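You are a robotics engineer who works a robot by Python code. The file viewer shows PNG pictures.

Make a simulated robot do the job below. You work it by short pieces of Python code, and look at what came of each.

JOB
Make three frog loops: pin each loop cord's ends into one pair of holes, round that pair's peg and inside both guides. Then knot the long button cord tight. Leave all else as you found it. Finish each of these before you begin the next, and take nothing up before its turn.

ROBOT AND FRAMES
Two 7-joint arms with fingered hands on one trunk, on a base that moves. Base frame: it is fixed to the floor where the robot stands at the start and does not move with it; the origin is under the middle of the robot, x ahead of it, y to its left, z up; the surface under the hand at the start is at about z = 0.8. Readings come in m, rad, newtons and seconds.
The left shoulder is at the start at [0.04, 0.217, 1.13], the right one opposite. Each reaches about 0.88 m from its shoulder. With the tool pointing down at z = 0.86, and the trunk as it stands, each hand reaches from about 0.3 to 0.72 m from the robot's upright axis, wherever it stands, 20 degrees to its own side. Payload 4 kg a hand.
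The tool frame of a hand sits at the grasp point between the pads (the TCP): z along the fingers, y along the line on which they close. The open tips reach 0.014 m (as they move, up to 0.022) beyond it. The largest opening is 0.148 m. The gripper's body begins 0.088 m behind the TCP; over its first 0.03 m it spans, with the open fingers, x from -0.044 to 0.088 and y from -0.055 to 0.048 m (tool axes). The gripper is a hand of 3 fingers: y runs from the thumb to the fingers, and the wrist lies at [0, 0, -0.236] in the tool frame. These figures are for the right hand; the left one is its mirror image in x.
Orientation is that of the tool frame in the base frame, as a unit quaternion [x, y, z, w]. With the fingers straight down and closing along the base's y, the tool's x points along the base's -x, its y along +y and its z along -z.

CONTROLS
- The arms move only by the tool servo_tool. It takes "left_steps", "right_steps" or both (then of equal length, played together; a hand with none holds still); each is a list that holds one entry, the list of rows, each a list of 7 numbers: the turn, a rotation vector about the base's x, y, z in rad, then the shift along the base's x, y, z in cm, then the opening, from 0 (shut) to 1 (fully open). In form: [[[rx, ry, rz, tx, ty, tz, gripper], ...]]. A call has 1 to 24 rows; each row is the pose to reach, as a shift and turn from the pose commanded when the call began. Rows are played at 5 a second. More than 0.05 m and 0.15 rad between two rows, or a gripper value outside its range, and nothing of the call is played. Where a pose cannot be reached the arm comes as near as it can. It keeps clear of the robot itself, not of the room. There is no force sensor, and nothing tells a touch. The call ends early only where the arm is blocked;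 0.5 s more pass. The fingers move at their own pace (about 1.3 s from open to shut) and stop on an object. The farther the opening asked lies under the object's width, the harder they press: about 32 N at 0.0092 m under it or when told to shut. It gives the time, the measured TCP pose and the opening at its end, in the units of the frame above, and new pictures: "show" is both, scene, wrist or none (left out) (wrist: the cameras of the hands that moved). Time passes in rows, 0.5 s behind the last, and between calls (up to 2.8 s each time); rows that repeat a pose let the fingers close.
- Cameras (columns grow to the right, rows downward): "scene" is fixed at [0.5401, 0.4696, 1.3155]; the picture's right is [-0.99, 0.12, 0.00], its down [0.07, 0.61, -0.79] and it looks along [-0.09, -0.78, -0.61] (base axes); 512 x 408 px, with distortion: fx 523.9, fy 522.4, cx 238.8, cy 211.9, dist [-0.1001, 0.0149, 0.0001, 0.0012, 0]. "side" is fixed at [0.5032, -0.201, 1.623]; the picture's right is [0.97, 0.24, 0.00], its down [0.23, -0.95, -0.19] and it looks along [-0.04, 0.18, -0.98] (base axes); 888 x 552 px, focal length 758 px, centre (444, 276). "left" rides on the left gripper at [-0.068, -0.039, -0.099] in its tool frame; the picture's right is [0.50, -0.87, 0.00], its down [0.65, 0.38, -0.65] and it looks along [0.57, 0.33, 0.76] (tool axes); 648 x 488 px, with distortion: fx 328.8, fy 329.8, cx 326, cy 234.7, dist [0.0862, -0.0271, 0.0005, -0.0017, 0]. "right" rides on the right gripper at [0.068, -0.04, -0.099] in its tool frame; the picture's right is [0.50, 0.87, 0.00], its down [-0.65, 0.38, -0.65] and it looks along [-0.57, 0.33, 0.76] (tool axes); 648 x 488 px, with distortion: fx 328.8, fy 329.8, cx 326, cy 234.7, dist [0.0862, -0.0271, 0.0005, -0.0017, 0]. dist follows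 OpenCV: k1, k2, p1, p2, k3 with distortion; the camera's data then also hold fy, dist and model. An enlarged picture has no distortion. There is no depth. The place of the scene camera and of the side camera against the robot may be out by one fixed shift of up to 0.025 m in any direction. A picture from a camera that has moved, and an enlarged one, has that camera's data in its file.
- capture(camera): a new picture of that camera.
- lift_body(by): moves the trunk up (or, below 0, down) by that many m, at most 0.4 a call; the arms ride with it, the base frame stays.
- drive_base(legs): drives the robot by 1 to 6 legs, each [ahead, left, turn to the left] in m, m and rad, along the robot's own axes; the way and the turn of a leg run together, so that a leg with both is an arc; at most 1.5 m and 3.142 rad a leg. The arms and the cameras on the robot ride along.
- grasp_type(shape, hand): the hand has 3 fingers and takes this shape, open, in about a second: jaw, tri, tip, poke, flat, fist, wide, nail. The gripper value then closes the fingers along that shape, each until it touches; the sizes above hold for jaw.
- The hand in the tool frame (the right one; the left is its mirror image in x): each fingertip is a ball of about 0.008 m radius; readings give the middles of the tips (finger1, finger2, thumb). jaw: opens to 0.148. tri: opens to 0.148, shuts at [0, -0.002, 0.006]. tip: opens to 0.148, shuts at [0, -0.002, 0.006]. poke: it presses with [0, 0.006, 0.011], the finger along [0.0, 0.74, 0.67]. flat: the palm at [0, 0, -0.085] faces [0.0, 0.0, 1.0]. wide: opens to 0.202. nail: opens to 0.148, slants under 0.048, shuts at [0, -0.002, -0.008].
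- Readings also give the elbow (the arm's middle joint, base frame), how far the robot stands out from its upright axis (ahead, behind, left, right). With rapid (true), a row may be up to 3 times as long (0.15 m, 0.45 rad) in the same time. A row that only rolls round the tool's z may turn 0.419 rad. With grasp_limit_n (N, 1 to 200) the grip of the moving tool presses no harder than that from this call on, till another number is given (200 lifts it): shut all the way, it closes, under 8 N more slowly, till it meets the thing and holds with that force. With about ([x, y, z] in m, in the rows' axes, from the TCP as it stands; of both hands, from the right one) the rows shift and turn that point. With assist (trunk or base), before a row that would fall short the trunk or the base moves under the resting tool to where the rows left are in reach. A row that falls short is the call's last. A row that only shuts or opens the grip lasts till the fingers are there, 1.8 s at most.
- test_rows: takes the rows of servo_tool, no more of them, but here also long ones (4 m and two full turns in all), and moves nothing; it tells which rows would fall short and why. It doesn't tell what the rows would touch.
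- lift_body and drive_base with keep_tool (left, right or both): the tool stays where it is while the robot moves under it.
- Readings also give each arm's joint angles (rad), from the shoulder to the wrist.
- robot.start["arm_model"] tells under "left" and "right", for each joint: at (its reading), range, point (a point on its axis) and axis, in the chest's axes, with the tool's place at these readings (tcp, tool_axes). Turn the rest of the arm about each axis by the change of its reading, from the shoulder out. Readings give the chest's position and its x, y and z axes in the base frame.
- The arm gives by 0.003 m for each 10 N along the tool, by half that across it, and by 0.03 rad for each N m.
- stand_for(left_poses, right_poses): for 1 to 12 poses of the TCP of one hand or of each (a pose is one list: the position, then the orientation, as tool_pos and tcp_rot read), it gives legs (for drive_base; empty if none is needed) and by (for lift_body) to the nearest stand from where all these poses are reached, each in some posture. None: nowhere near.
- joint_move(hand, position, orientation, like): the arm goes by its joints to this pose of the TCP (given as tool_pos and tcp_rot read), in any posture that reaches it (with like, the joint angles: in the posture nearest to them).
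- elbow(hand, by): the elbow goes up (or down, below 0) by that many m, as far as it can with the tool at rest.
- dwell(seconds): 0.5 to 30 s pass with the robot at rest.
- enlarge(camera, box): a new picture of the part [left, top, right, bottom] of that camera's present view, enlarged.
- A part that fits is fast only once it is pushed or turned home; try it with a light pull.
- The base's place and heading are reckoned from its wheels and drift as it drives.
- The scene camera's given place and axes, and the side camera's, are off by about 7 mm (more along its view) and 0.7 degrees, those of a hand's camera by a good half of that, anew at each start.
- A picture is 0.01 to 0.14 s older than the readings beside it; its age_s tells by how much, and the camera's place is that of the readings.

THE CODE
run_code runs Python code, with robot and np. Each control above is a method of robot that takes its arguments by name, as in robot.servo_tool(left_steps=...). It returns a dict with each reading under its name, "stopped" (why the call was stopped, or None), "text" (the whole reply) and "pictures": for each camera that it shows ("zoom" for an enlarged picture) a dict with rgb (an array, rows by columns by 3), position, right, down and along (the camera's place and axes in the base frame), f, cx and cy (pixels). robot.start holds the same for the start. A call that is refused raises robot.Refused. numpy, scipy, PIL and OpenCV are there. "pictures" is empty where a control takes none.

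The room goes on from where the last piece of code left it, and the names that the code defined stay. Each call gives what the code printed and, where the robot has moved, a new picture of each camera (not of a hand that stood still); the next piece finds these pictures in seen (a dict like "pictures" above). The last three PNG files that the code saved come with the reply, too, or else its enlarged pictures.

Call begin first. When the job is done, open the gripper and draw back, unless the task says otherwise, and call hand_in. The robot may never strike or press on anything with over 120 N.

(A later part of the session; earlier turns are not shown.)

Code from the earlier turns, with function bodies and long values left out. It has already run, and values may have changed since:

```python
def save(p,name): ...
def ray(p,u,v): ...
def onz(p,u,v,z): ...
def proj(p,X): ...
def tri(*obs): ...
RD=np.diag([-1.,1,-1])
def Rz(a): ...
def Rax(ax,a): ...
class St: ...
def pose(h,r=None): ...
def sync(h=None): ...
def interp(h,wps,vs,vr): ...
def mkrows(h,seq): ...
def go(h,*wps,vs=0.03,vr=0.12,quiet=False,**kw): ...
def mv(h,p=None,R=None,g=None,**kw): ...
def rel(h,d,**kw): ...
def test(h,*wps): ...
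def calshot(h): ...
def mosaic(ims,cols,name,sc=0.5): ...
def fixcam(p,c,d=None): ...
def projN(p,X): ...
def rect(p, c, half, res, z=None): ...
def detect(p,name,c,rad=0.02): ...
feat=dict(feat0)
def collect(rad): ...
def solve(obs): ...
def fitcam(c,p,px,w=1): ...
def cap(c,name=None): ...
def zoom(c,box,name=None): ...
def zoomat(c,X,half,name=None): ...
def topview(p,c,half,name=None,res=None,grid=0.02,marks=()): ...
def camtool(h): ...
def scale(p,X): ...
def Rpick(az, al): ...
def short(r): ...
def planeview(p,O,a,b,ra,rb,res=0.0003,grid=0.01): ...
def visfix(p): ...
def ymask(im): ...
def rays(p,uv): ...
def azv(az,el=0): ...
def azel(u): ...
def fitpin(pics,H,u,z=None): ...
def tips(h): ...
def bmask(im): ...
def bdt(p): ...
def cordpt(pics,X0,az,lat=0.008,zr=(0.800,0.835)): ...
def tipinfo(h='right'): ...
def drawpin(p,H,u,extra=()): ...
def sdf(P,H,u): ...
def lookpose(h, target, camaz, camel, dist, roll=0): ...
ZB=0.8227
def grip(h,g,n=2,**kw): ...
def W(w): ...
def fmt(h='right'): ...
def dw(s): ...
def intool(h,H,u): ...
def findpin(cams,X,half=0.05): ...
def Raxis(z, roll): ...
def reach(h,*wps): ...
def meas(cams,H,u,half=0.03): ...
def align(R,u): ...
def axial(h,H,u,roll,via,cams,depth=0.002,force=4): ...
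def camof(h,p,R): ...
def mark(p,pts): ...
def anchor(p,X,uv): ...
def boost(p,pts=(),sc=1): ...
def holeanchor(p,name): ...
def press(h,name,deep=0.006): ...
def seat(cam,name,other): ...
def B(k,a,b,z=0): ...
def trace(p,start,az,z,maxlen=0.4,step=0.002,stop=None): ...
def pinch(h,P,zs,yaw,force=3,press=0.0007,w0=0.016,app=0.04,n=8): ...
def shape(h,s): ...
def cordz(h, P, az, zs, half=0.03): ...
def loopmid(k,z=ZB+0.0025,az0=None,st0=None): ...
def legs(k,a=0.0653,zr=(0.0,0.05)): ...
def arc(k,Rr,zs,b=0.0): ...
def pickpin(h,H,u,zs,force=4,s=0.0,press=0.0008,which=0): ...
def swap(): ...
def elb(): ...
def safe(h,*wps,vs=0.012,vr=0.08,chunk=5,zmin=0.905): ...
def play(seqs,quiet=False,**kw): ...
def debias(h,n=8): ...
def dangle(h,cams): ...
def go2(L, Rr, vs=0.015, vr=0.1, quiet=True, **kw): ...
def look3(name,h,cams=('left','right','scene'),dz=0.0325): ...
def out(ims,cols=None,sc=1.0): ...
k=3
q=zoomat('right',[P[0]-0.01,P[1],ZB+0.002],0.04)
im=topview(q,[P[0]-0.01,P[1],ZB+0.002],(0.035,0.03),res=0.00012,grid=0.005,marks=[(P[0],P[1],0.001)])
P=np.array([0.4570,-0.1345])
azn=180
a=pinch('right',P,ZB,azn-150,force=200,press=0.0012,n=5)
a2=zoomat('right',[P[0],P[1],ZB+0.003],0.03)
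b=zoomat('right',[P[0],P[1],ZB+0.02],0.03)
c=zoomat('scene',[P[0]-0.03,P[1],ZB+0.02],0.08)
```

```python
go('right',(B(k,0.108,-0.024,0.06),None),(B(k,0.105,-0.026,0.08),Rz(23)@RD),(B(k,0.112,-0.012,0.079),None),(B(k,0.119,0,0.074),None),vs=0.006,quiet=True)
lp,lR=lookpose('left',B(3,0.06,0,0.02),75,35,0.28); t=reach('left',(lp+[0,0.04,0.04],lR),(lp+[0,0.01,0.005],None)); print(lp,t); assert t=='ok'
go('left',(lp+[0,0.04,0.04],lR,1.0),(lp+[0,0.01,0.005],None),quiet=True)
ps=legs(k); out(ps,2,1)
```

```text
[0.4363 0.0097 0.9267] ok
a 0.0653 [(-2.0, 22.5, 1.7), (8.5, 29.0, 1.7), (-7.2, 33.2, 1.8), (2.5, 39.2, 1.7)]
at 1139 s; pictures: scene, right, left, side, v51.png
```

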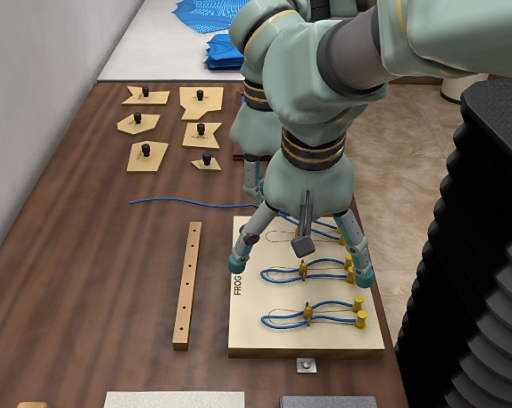

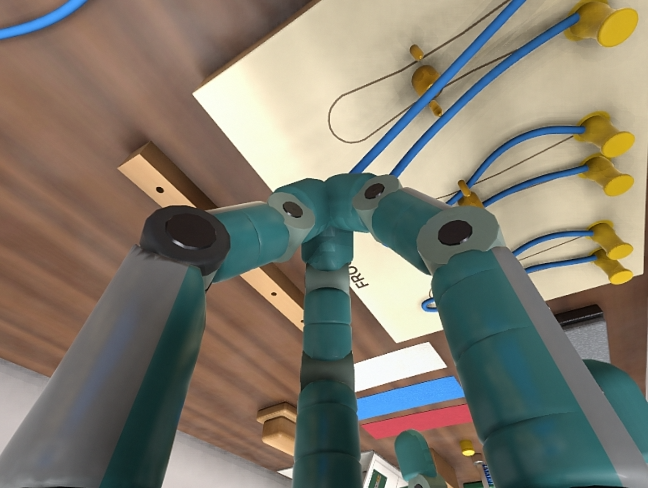

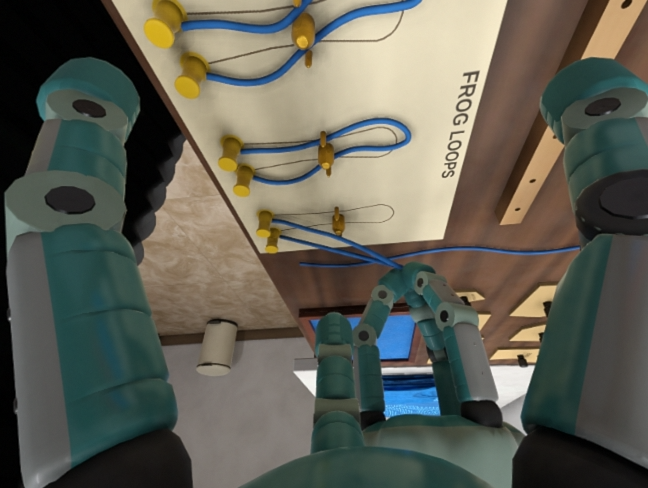

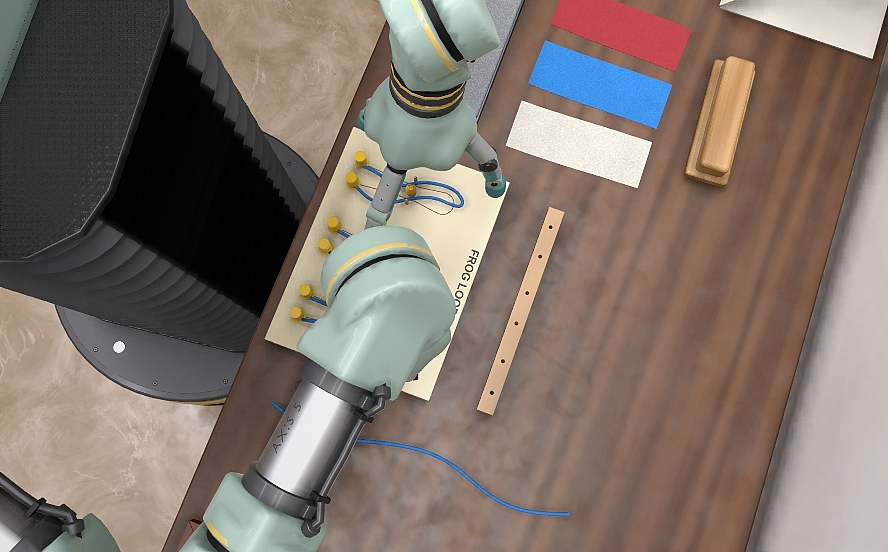

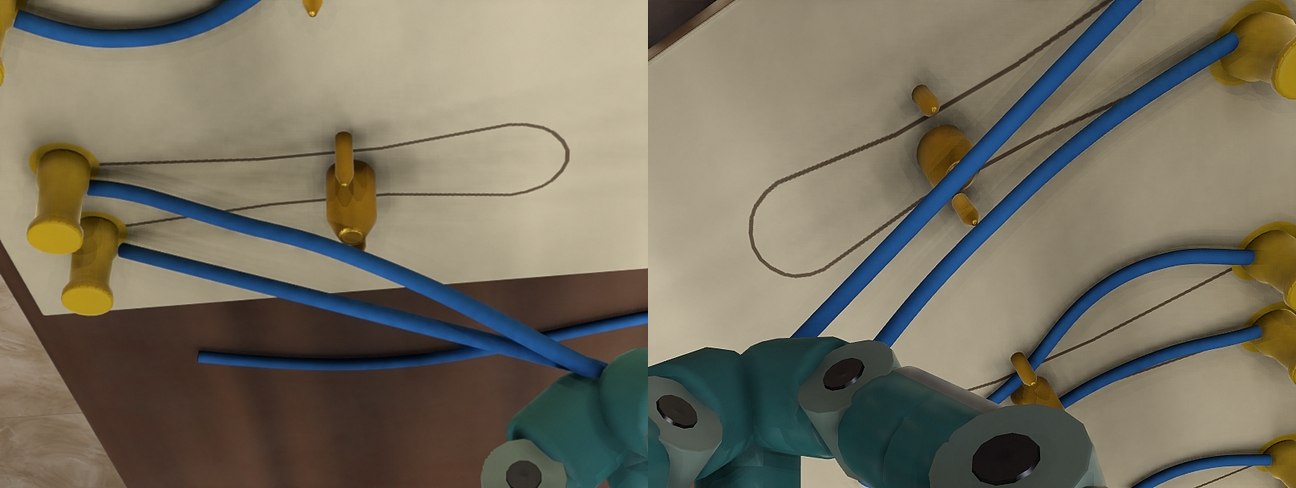

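```python
go('right',*arc(k,0.126,[0.065,0.055,0.045,0.037],b=-0.0005),vs=0.003,quiet=True)
ps=legs(k); out(ps,2,1)
```

```text
a 0.0653 []
at 1142 s; pictures: scene, right, side, v52.png
```

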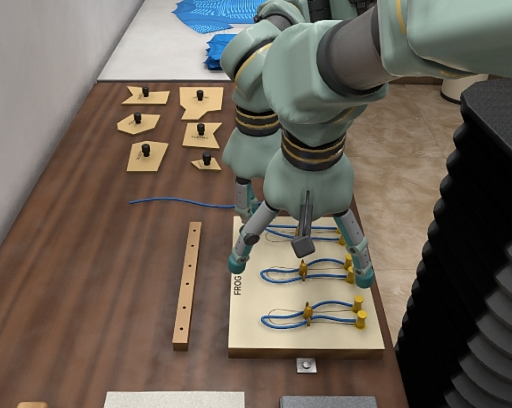

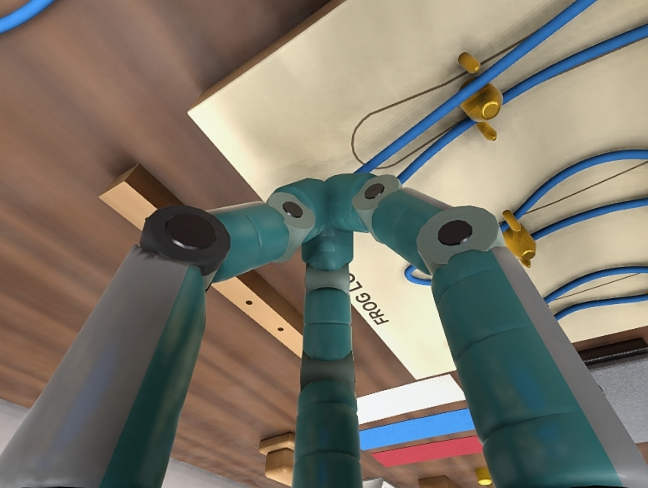

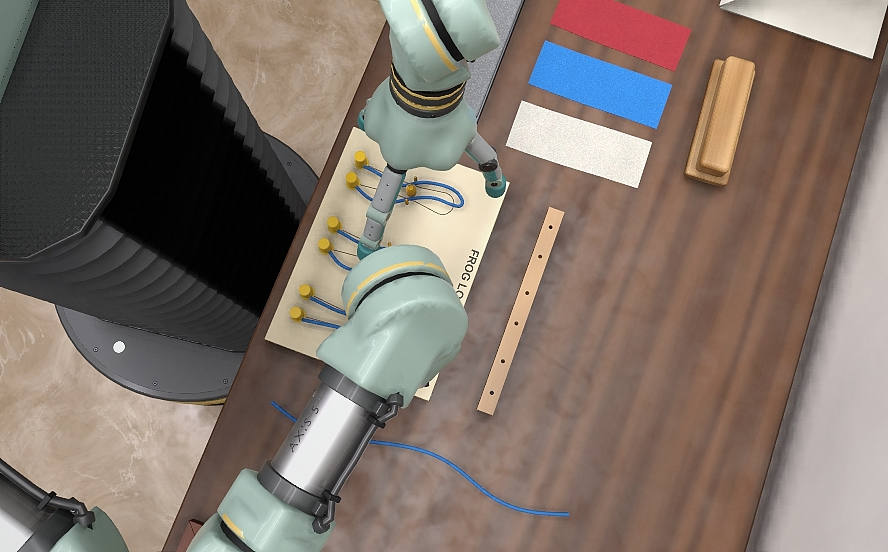

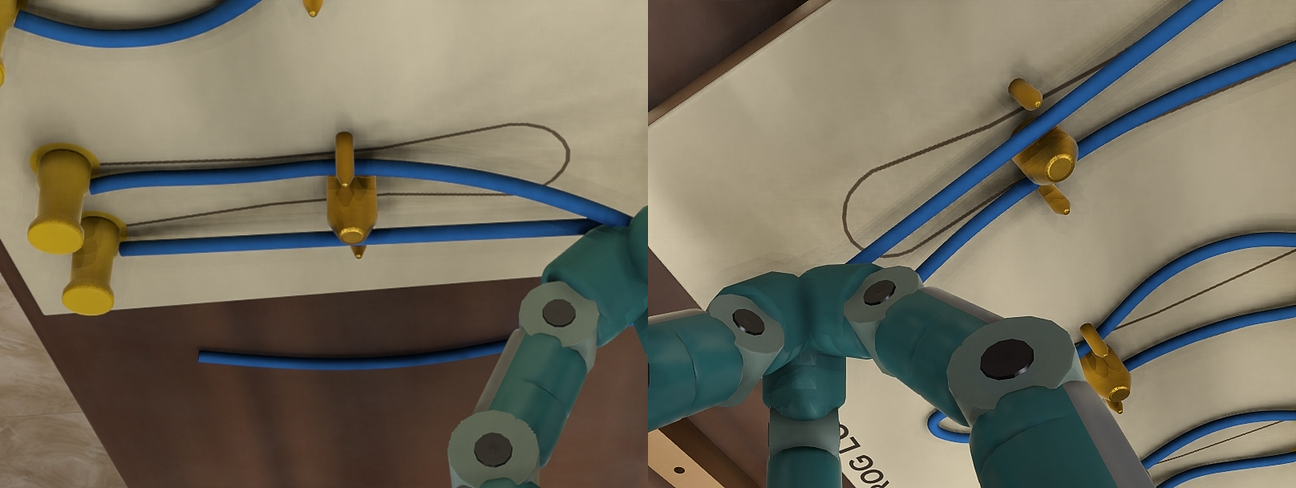

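```python
go('right',*arc(k,0.1255,[0.03,0.022,0.016],b=0.0),vs=0.003,quiet=True)
mv('right',B(k,0.129,0,0.0155),vs=0.002,quiet=True)
grip('right',W(0.012),n=4)
go('right',(B(k,0.129,0,0.035),None),vs=0.004,quiet=True)
go('right',(B(k,0.13,-0.01,0.10),None),([0.45,-0.36,1.02],None),quiet=True)
b=zoomat('left',B(3,0.06,0,0.01),0.065); c=zoomat('left',B(2,0.06,0,0.01),0.065)
go('left',(lp+[0,0.04,0.06],None),([0.36,0.30,1.0],Rz(60)@RD,W(0.05)),quiet=True)
p=zoomat('side',B(2,0.06,0),0.11); d=zoomat('scene',B(2,0.06,0),0.11)
out([p,d,b,c],2,1)
```

```text
at 1155 s; pictures: scene, right, left, side, v53.png
```

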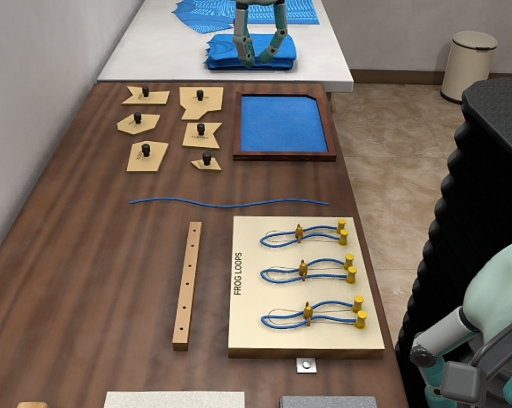

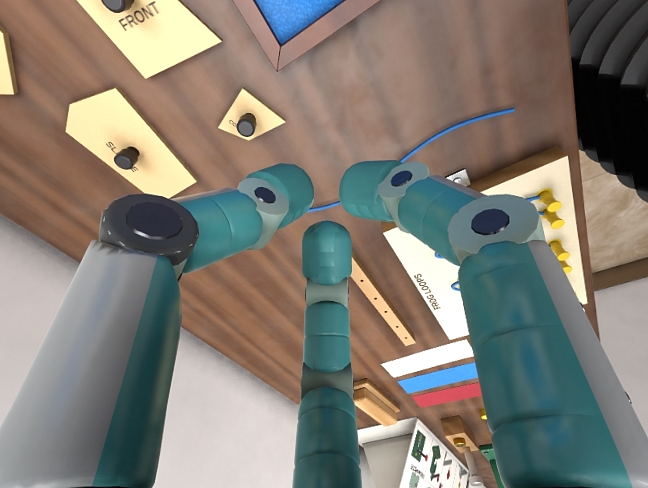

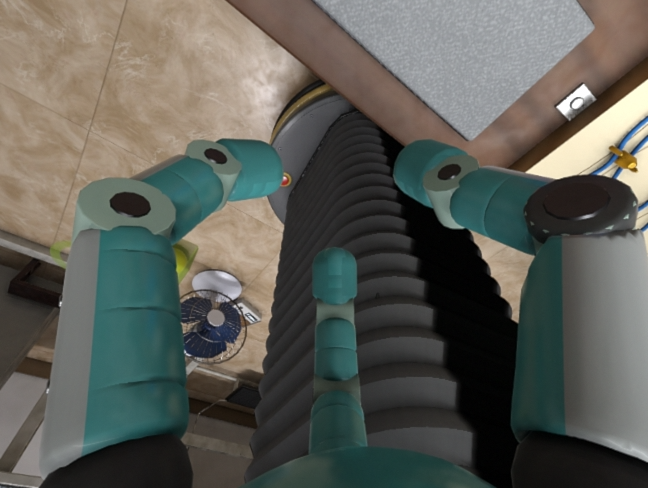

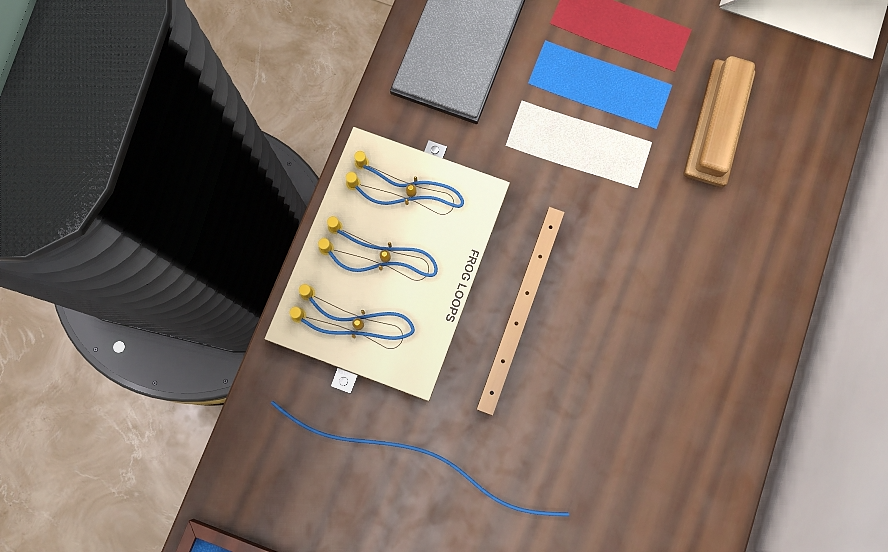

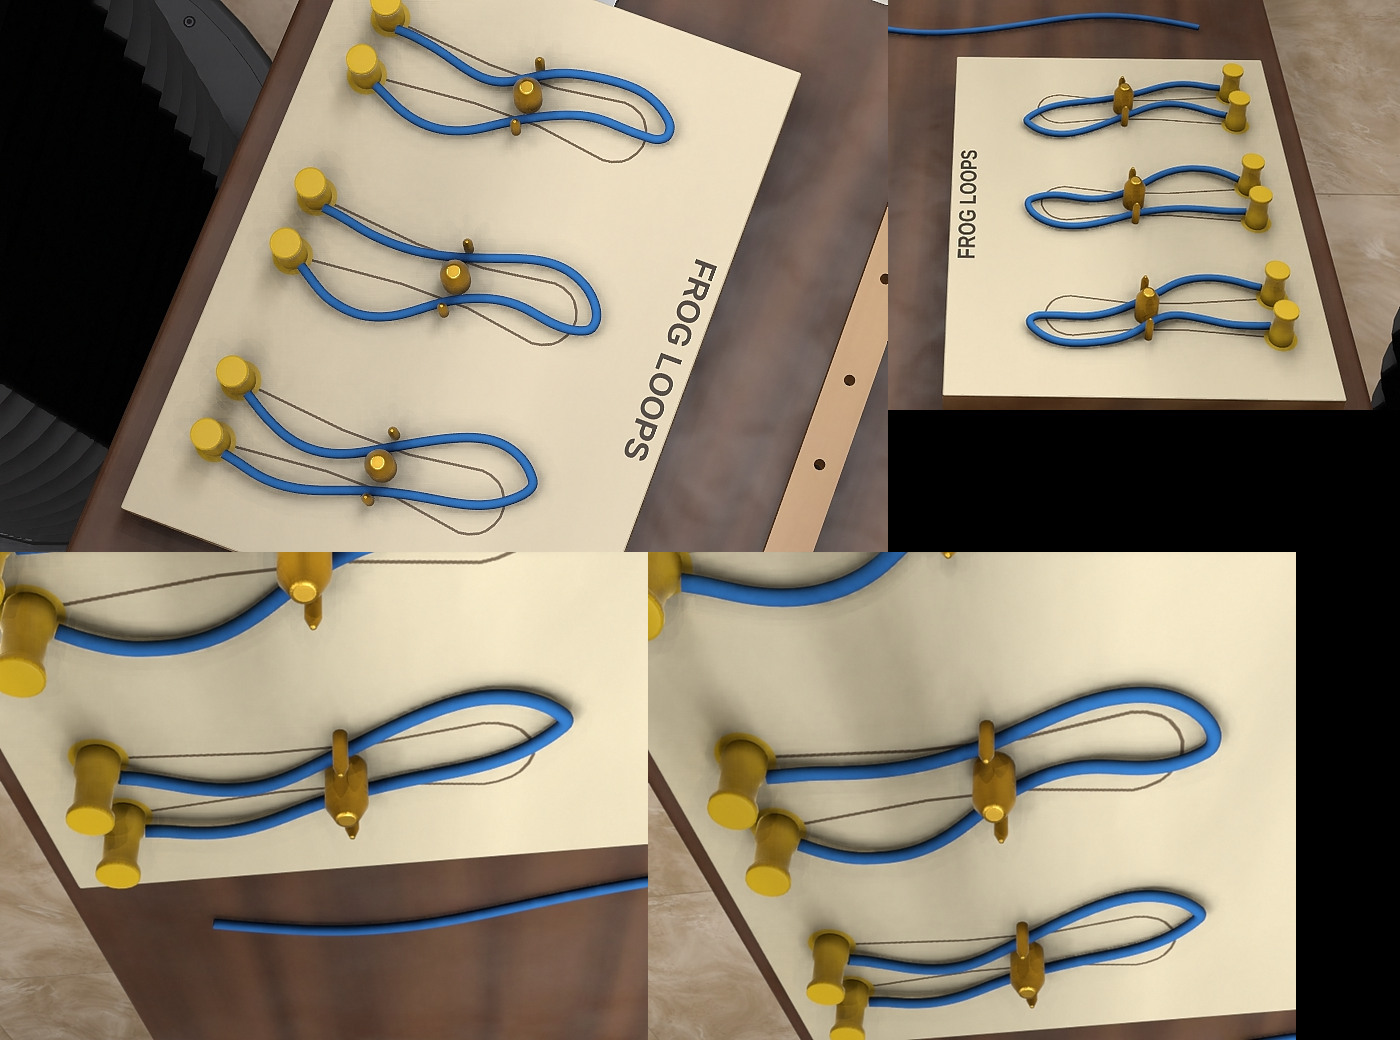

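```python
ims=[]
for k in (1,2,3):
    p=zoomat('scene',B(k,0.005,0,0.01),0.03)
    im=dict(p)
    for n in ('h%d'%(2*k-1),'h%d'%(2*k)):
        im['rgb']=drawpin(im,feat[n]+[0,0,0.0205],np.array([0,0,-1.]))
    ims.append(im['rgb'])
out(ims,3,1.25)
```

```text
scale 1.25
at 1155 s; pictures: v54.png
```

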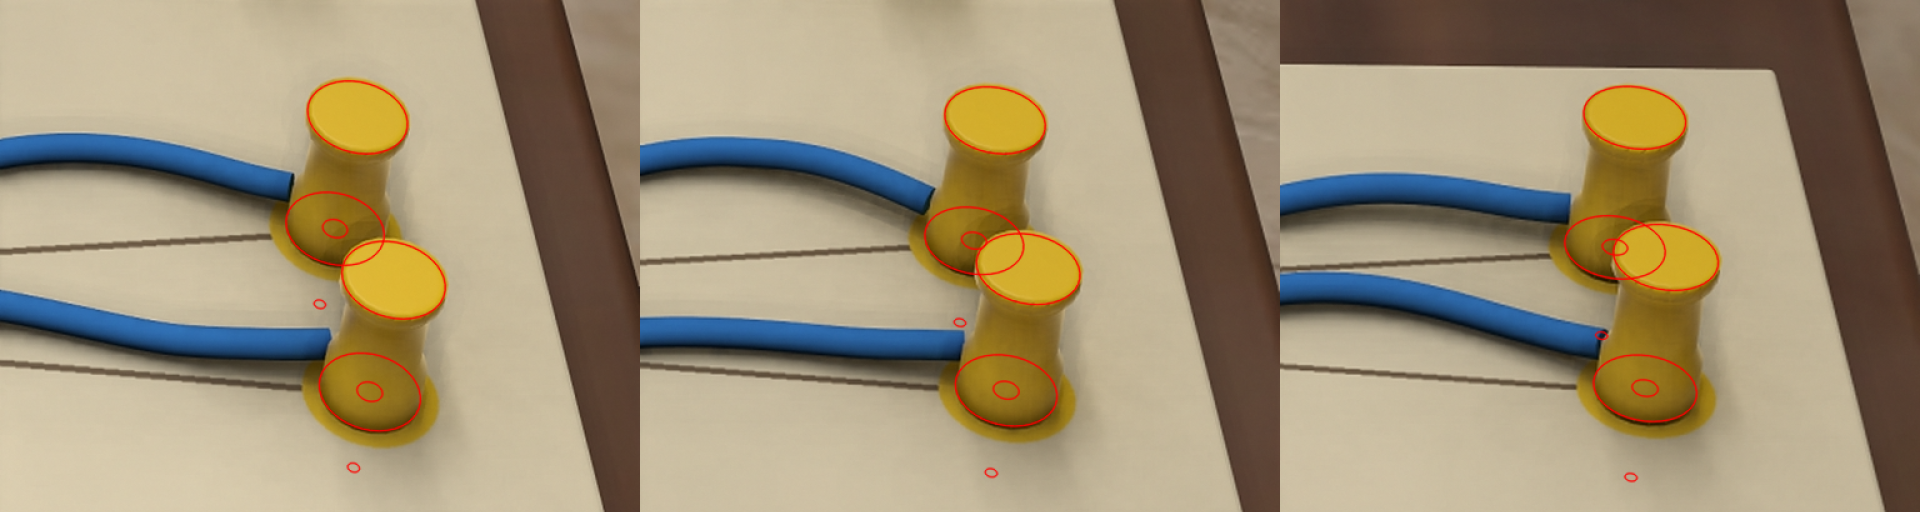

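```python
mv('right',[0.30,-0.45,1.05],quiet=True)
p=cap('side'); s=cap('scene')
im=topview(p,[0.53,-0.22,0.803],(0.25,0.2),res=0.0005,grid=0.02); im2=topview(s,[0.53,-0.28,0.803],(0.25,0.2),res=0.0005,grid=0.02)
out([im,im2],2,1)
```

```text
scale 0.974
at 1158 s; pictures: scene, right, side, v55.png
```

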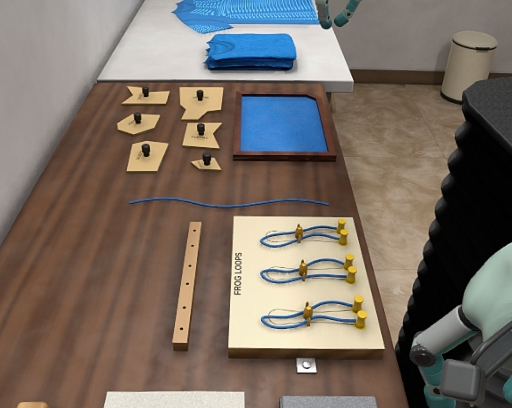

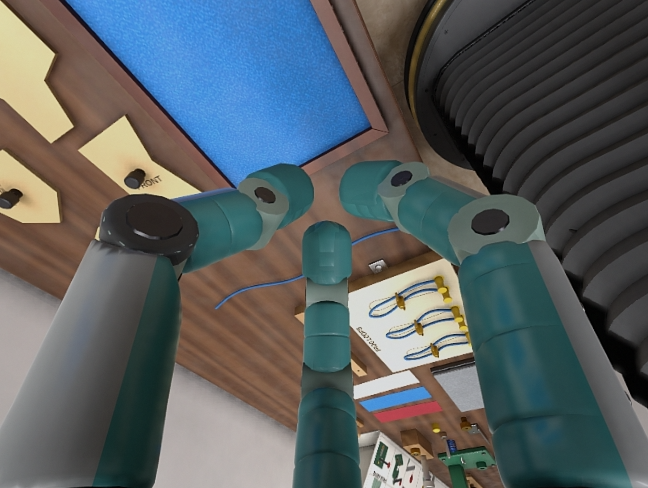

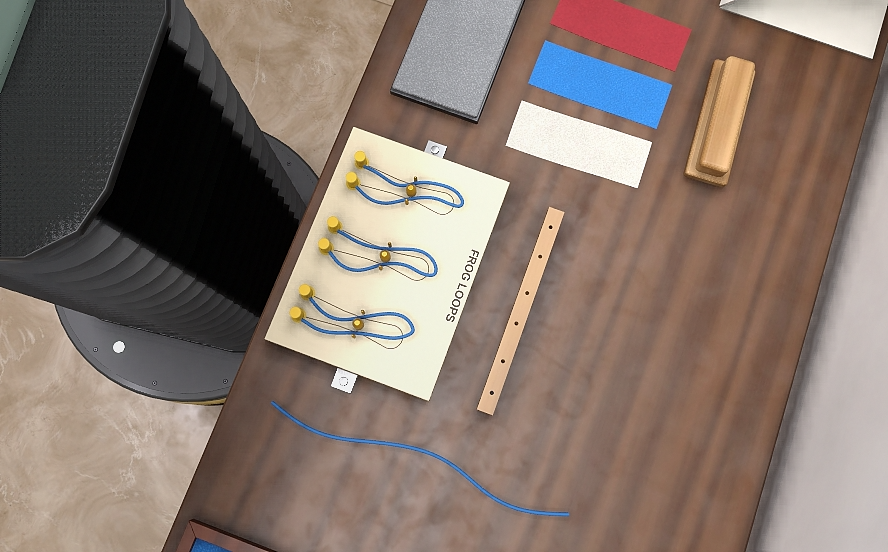

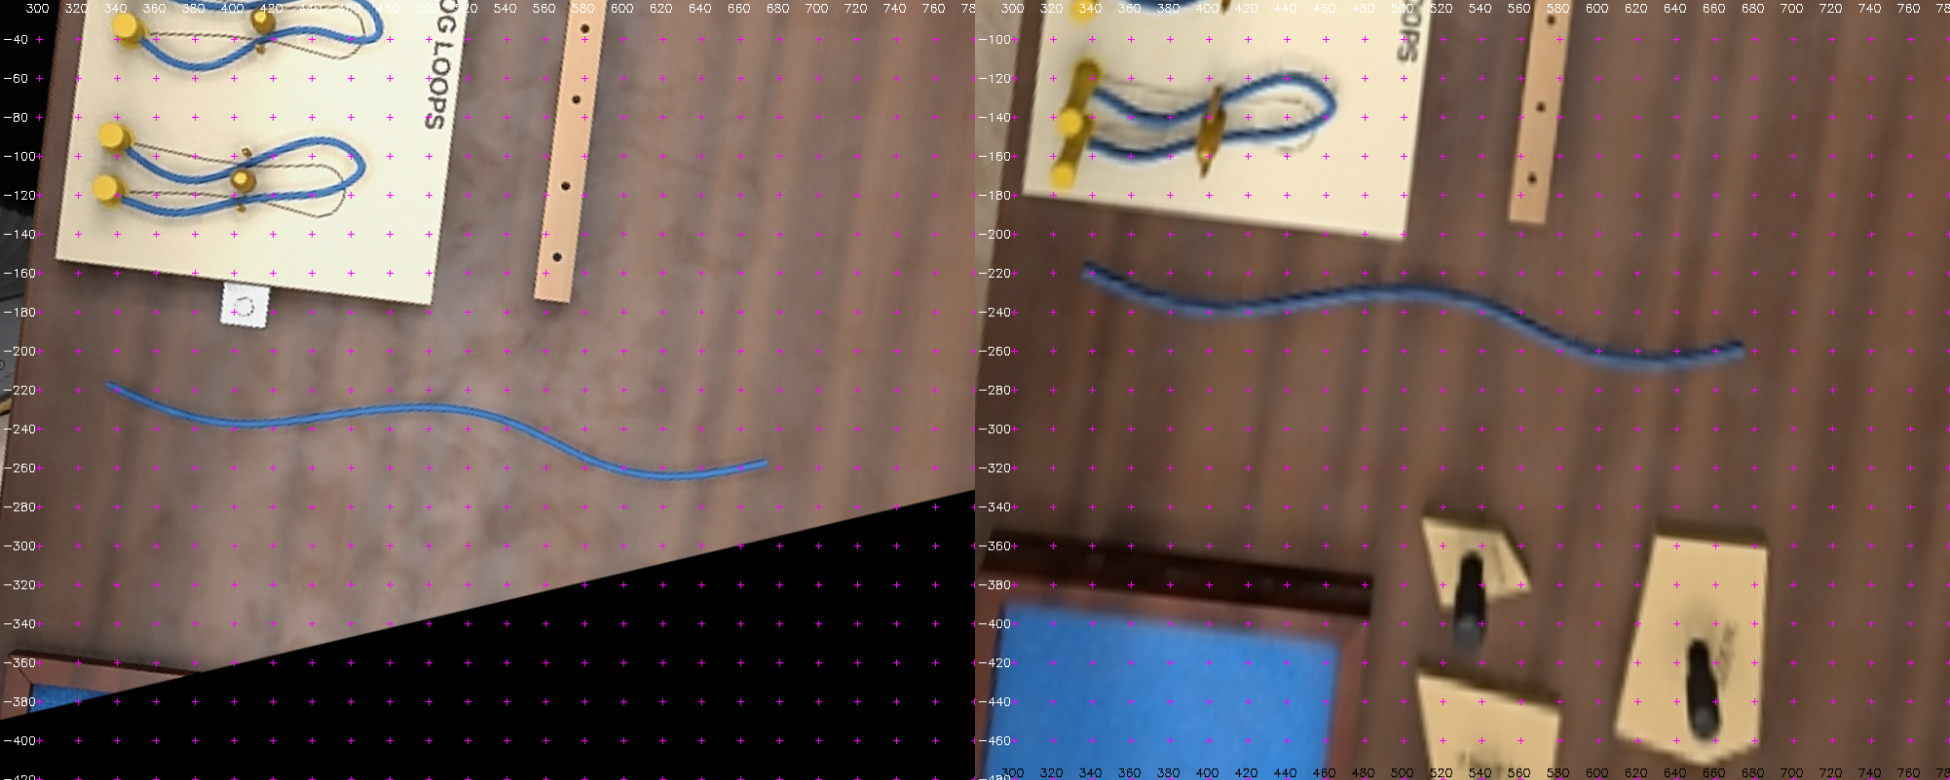

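```python
ZC=0.803
p=zoomat('side',[0.5,-0.235,ZC],0.13)
T=trace(p,[0.50,-0.229],0,ZC); T2=trace(p,[0.50,-0.229],180,ZC); C0=np.r_[T2[::-1],T[1:]]
print(len(C0)*0.002,C0[0],C0[-1],C0[-8]); tan=C0[-5]-C0[-11]; azF=np.degrees(np.arctan2(tan[1],tan[0])); print(azF)
P=C0[-8]
for yaw in (azF-60,azF,azF+60): print(round(yaw),reach('right',([0.5,-0.3,0.95],Rz(yaw)@RD),([P[0],P[1],0.86],None),([P[0],P[1],0.813],None)))
s=zoomat('scene',[0.65,-0.26,ZC],0.05); print(cordpt([p,s],C0[-8],azF,zr=(0.795,0.81)),cordpt([p,zoomat('scene',[0.45,-0.24,ZC],0.05)],C0[55],0,zr=(0.795,0.81)))
```

```text
0.35000000000000003 [ 0.3359 -0.2177] [ 0.673  -0.2576] [ 0.6593 -0.2605]
11.500126935524195
-48 ok
12 ok
72 ok
(array([ 0.6593, -0.2603,  0.803 ]), np.float64(1.6)) (array([ 0.4423, -0.2343,  0.8027]), np.float64(1.61))
at 1158 s; pictures: scene, side, 1705_zoom.png, 1710_zoom.png, 1712_zoom.png
```

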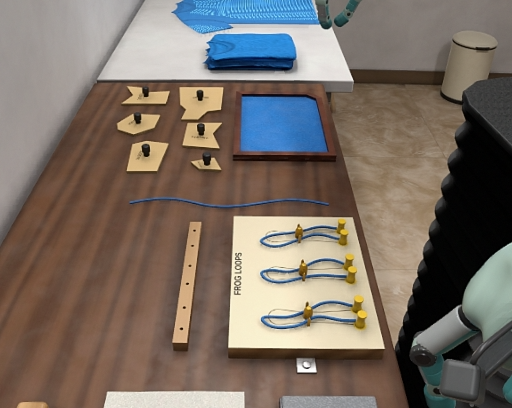

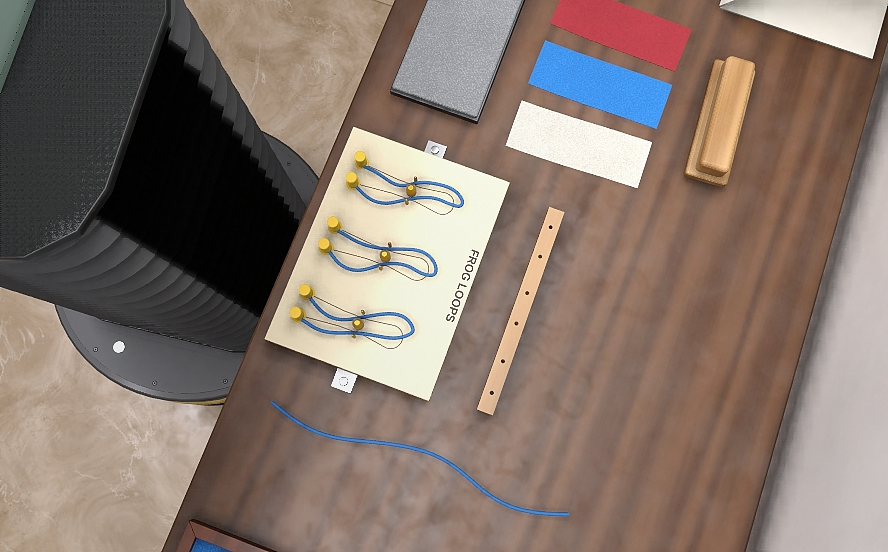

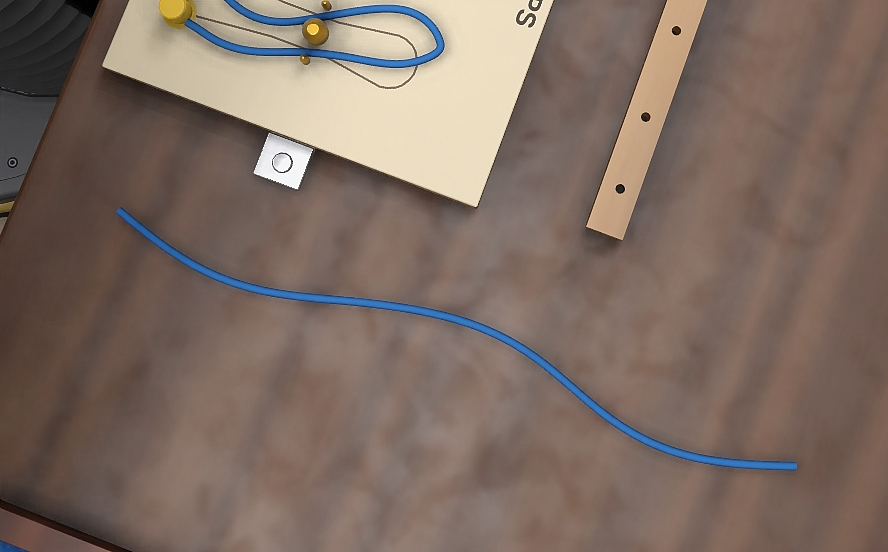

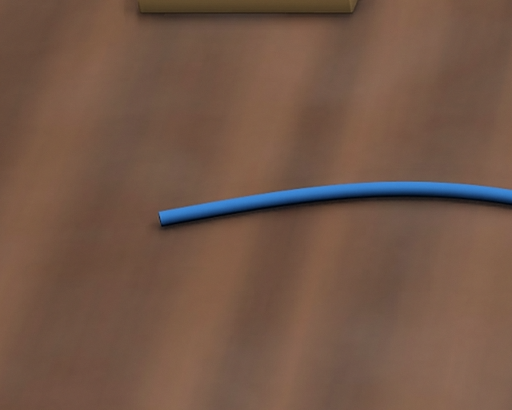

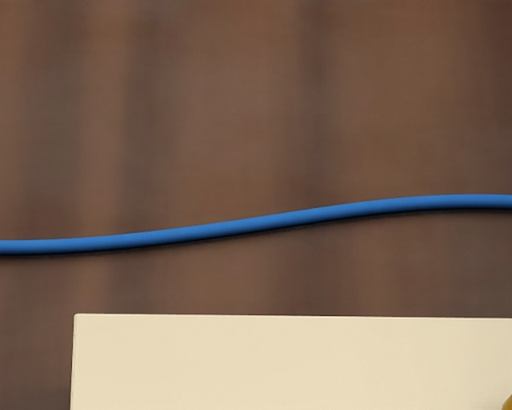

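```python
ZT=0.801
def cpinch(h,P,yaw,press=0.0013,w0=0.016,lift=0.02,app=0.04):
    a=pinch(h,P,ZT,yaw,force=200,press=press,w0=w0,n=5,app=app)
    a2=zoomat(h,[P[0],P[1],ZT+0.003],0.03)
    rel(h,[0,0,lift],vs=0.004,quiet=True); print(fmt(h))
    return [a,a2,zoomat(h,[P[0],P[1],ZT+lift],0.035),zoomat('scene',[P[0],P[1],ZT+0.015],0.06)]
safe('right',([0.45,-0.33,1.0],Rz(-10)@RD),([0.62,-0.27,0.92],Rz(-48)@RD),vs=0.025,vr=0.1)
ims=cpinch('right',P,-48); print(elb()); out(ims,2,0.9)
```

```text
right [ 0.6194 -0.2679  0.9201] [0.361, -0.387, 1.1376] [1.445, 0.565, -1.353, 1.129, -2.414, 2.035, 2.272]
right pos [ 0.6593 -0.2612  0.8161] err [-0.0065 -0.6599  1.9   ] rerr [ 0.05  0.1  -0.16] w 0.0152
r [5.4 5.3 3.9] z [6.8 6.7 7.5] w 0.2
r [5.4 5.7 2.5] z [6.8 7.1 5.7] w 0.2
{'left': [0.2007, 0.5258, 1.2819], 'right': [0.3836, -0.321, 1.0987]}
scale 0.9
at 1172 s; pictures: scene, right, side, v56.png
```

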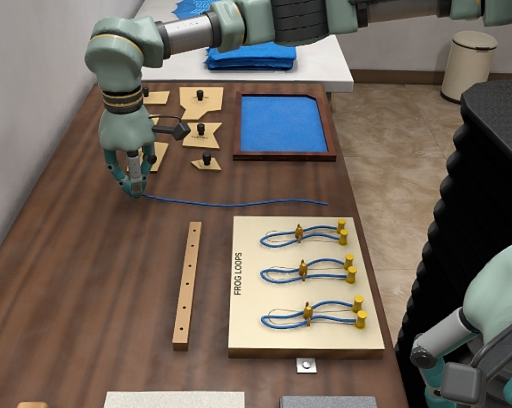

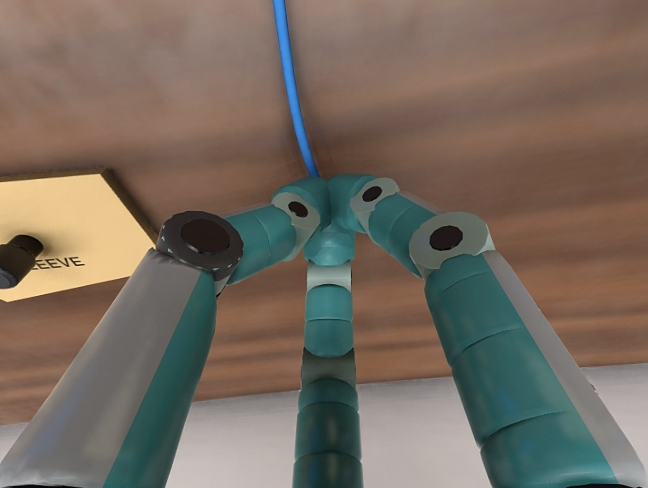

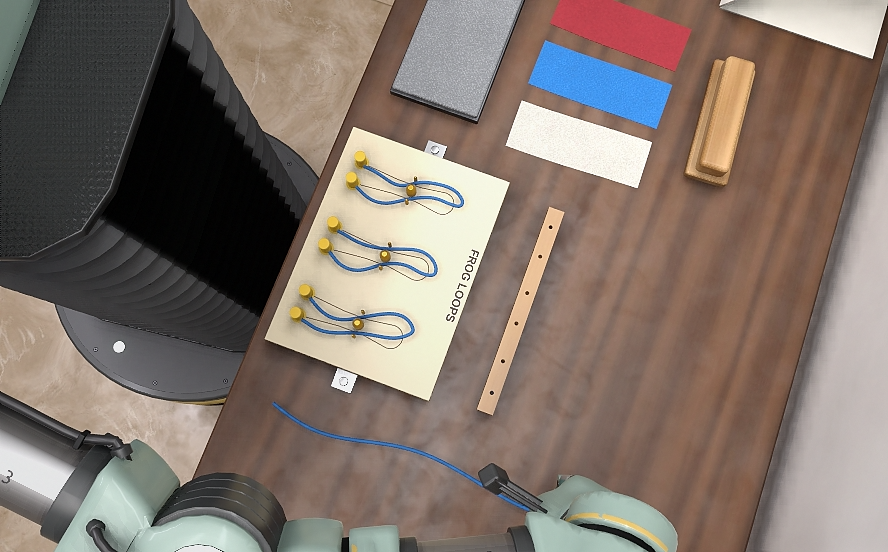

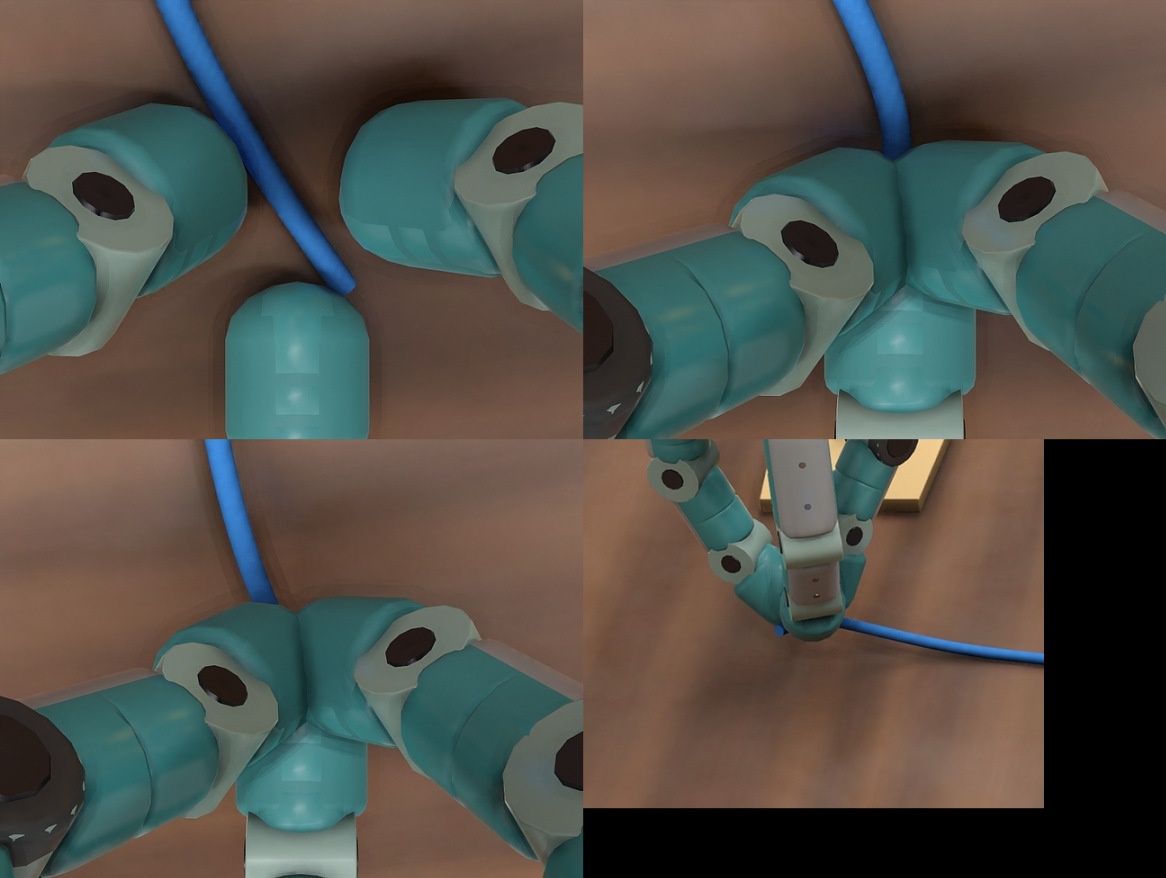

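```python
Z0=ZT+0.0145
go('right',([0.645,-0.26,Z0+0.045],None),([0.61,-0.25,Z0+0.085],None),([0.56,-0.24,Z0+0.13],None),vs=0.008,quiet=True); print(fmt('right'))
s=zoomat('scene',[0.50,-0.235,0.86],0.13); r=cap('right')
out([s,r],2,1.3)
```

```text
r [5.4 5.7 2.5] z [6.8 7.1 5.7] w 0.2
scale 1.3
at 1179 s; pictures: scene, right, side, v57.png
```

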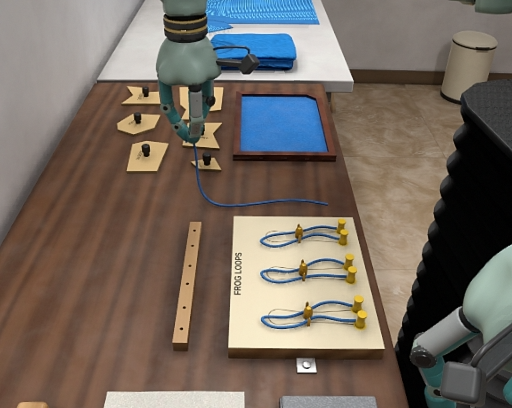

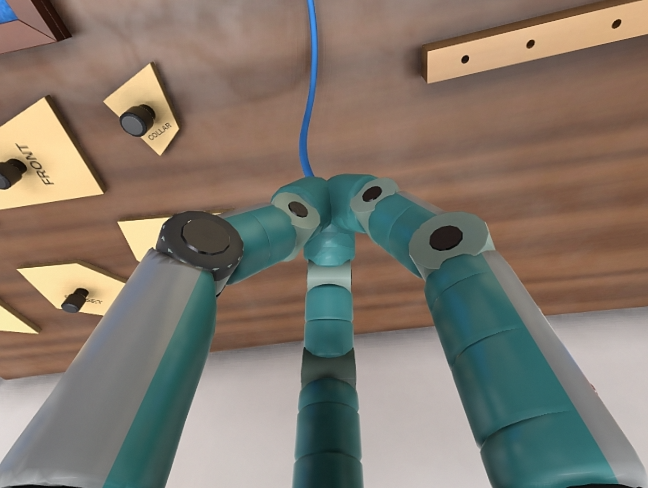

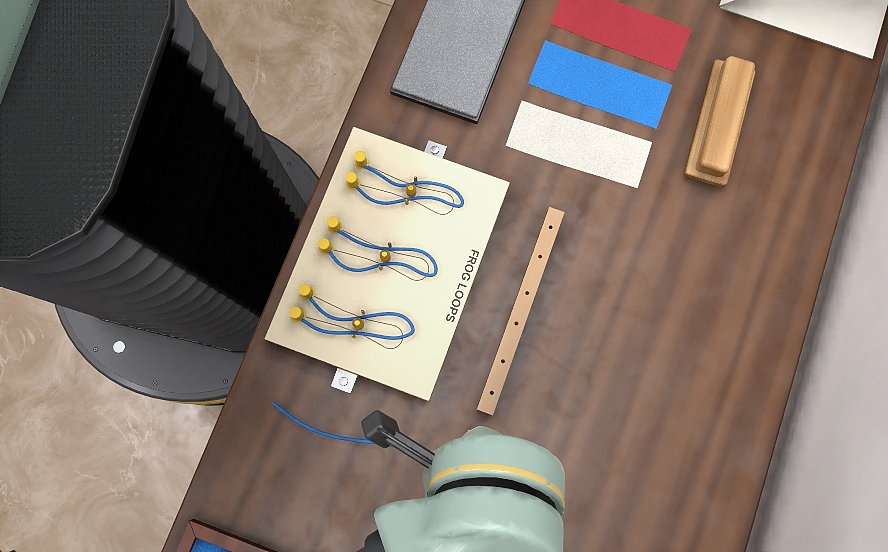

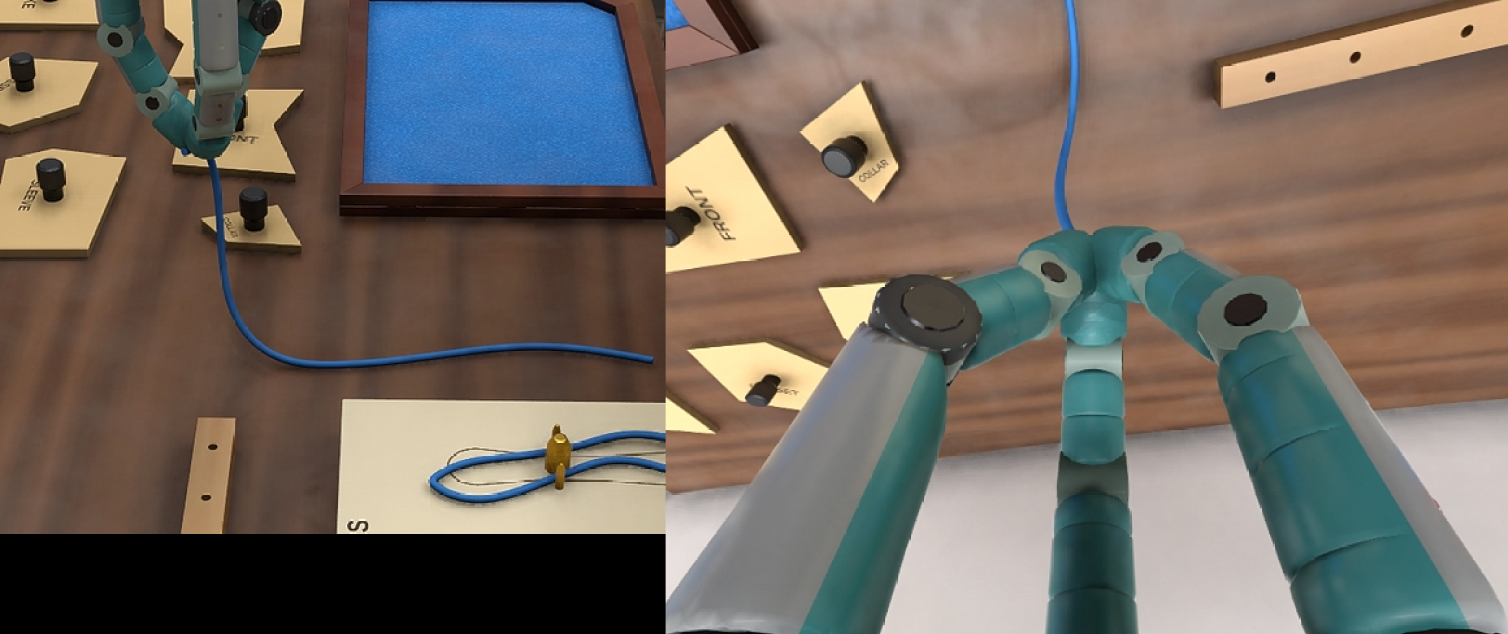

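```python
def mkcurve(p0,az0,segs,ds=0.001):
    P=[np.array(p0,float)]; A=[np.radians(az0)]
    for L,turn in segs:
        n=int(round(L/ds))
        for i in range(n):
            a=A[-1]+np.radians(turn)/n; m=(a+A[-1])/2; P.append(P[-1]+ds*np.array([np.cos(m),np.sin(m)])); A.append(a)
    return np.array(P),np.array(A)
def laypath(P,A,D=0.033,blend=0.5,sh=0.020):
    n=len(P)-1; res=[]
    for i in range(n+1):
        m=(n-i)*0.001; d=D*np.tanh(m/(D*1.03)); h=m-sh*(1-np.exp(-m/sh))
        q=(1-blend)*(P[i]+d*np.array([np.cos(A[i]),np.sin(A[i])]))+blend*P[min(n,i+int(round(d*1000)))]
        res.append([q[0],q[1],Z0+h])
    return np.array(res)
Pc,Ac=mkcurve(C0[20],-20,[(0.012,-12),(0.024,0),(0.0346,2),(0.131,260),(0.0346,0),(0.06,50)])
LP=laypath(Pc,Ac); print(len(Pc),Pc[36],Pc[236],Pc[-1],np.degrees(Ac[-1]),LP[0])
yawof=lambda i: -48+(i/(len(Pc)-1))*240
print(reach('right',*[(LP[i],Rz(yawof(i))@RD) for i in list(range(0,len(Pc),30))+[len(Pc)-1]]))
go('right',([0.48,-0.235,Z0+0.205],None),([0.42,-0.245,Z0+0.262],None),(LP[0],None),vs=0.008,quiet=True); dw(1)
a=zoomat('scene',[0.42,-0.25,0.83],0.09)
go('right',*[(LP[i],Rz(yawof(i))@RD) for i in range(4,140,4)],vs=0.01,quiet=True); dw(0.5); print(fmt('right'),elb())
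b=zoomat('scene',[0.42,-0.25,0.83],0.09)
im=topview(b,[0.42,-0.26,ZC],(0.11,0.09),res=0.0003,grid=0.02,marks=[tuple(q)+(0.0005,) for q in Pc[::5]])
out([a,b,im],3,1.1)
```

```text
298 [ 0.4041 -0.2506] [ 0.4046 -0.2512] [ 0.3889 -0.3081] 280.00000000000045 [ 0.4028 -0.2465  1.0925]
right row 9, 10, 11 (row 9: joint 5, 7 at its end; short by 0.016 m and 2.356 rad; another posture does; with assist the robot looks for a place from 
r [5.4 5.7 2.5] z [6.8 7.1 5.7] w 0.2 {'left': [0.198, 0.5275, 1.2834], 'right': [0.3197, -0.4529, 1.1824]}
scale 1.1
at 1199 s; pictures: scene, right, side, v58.png
```

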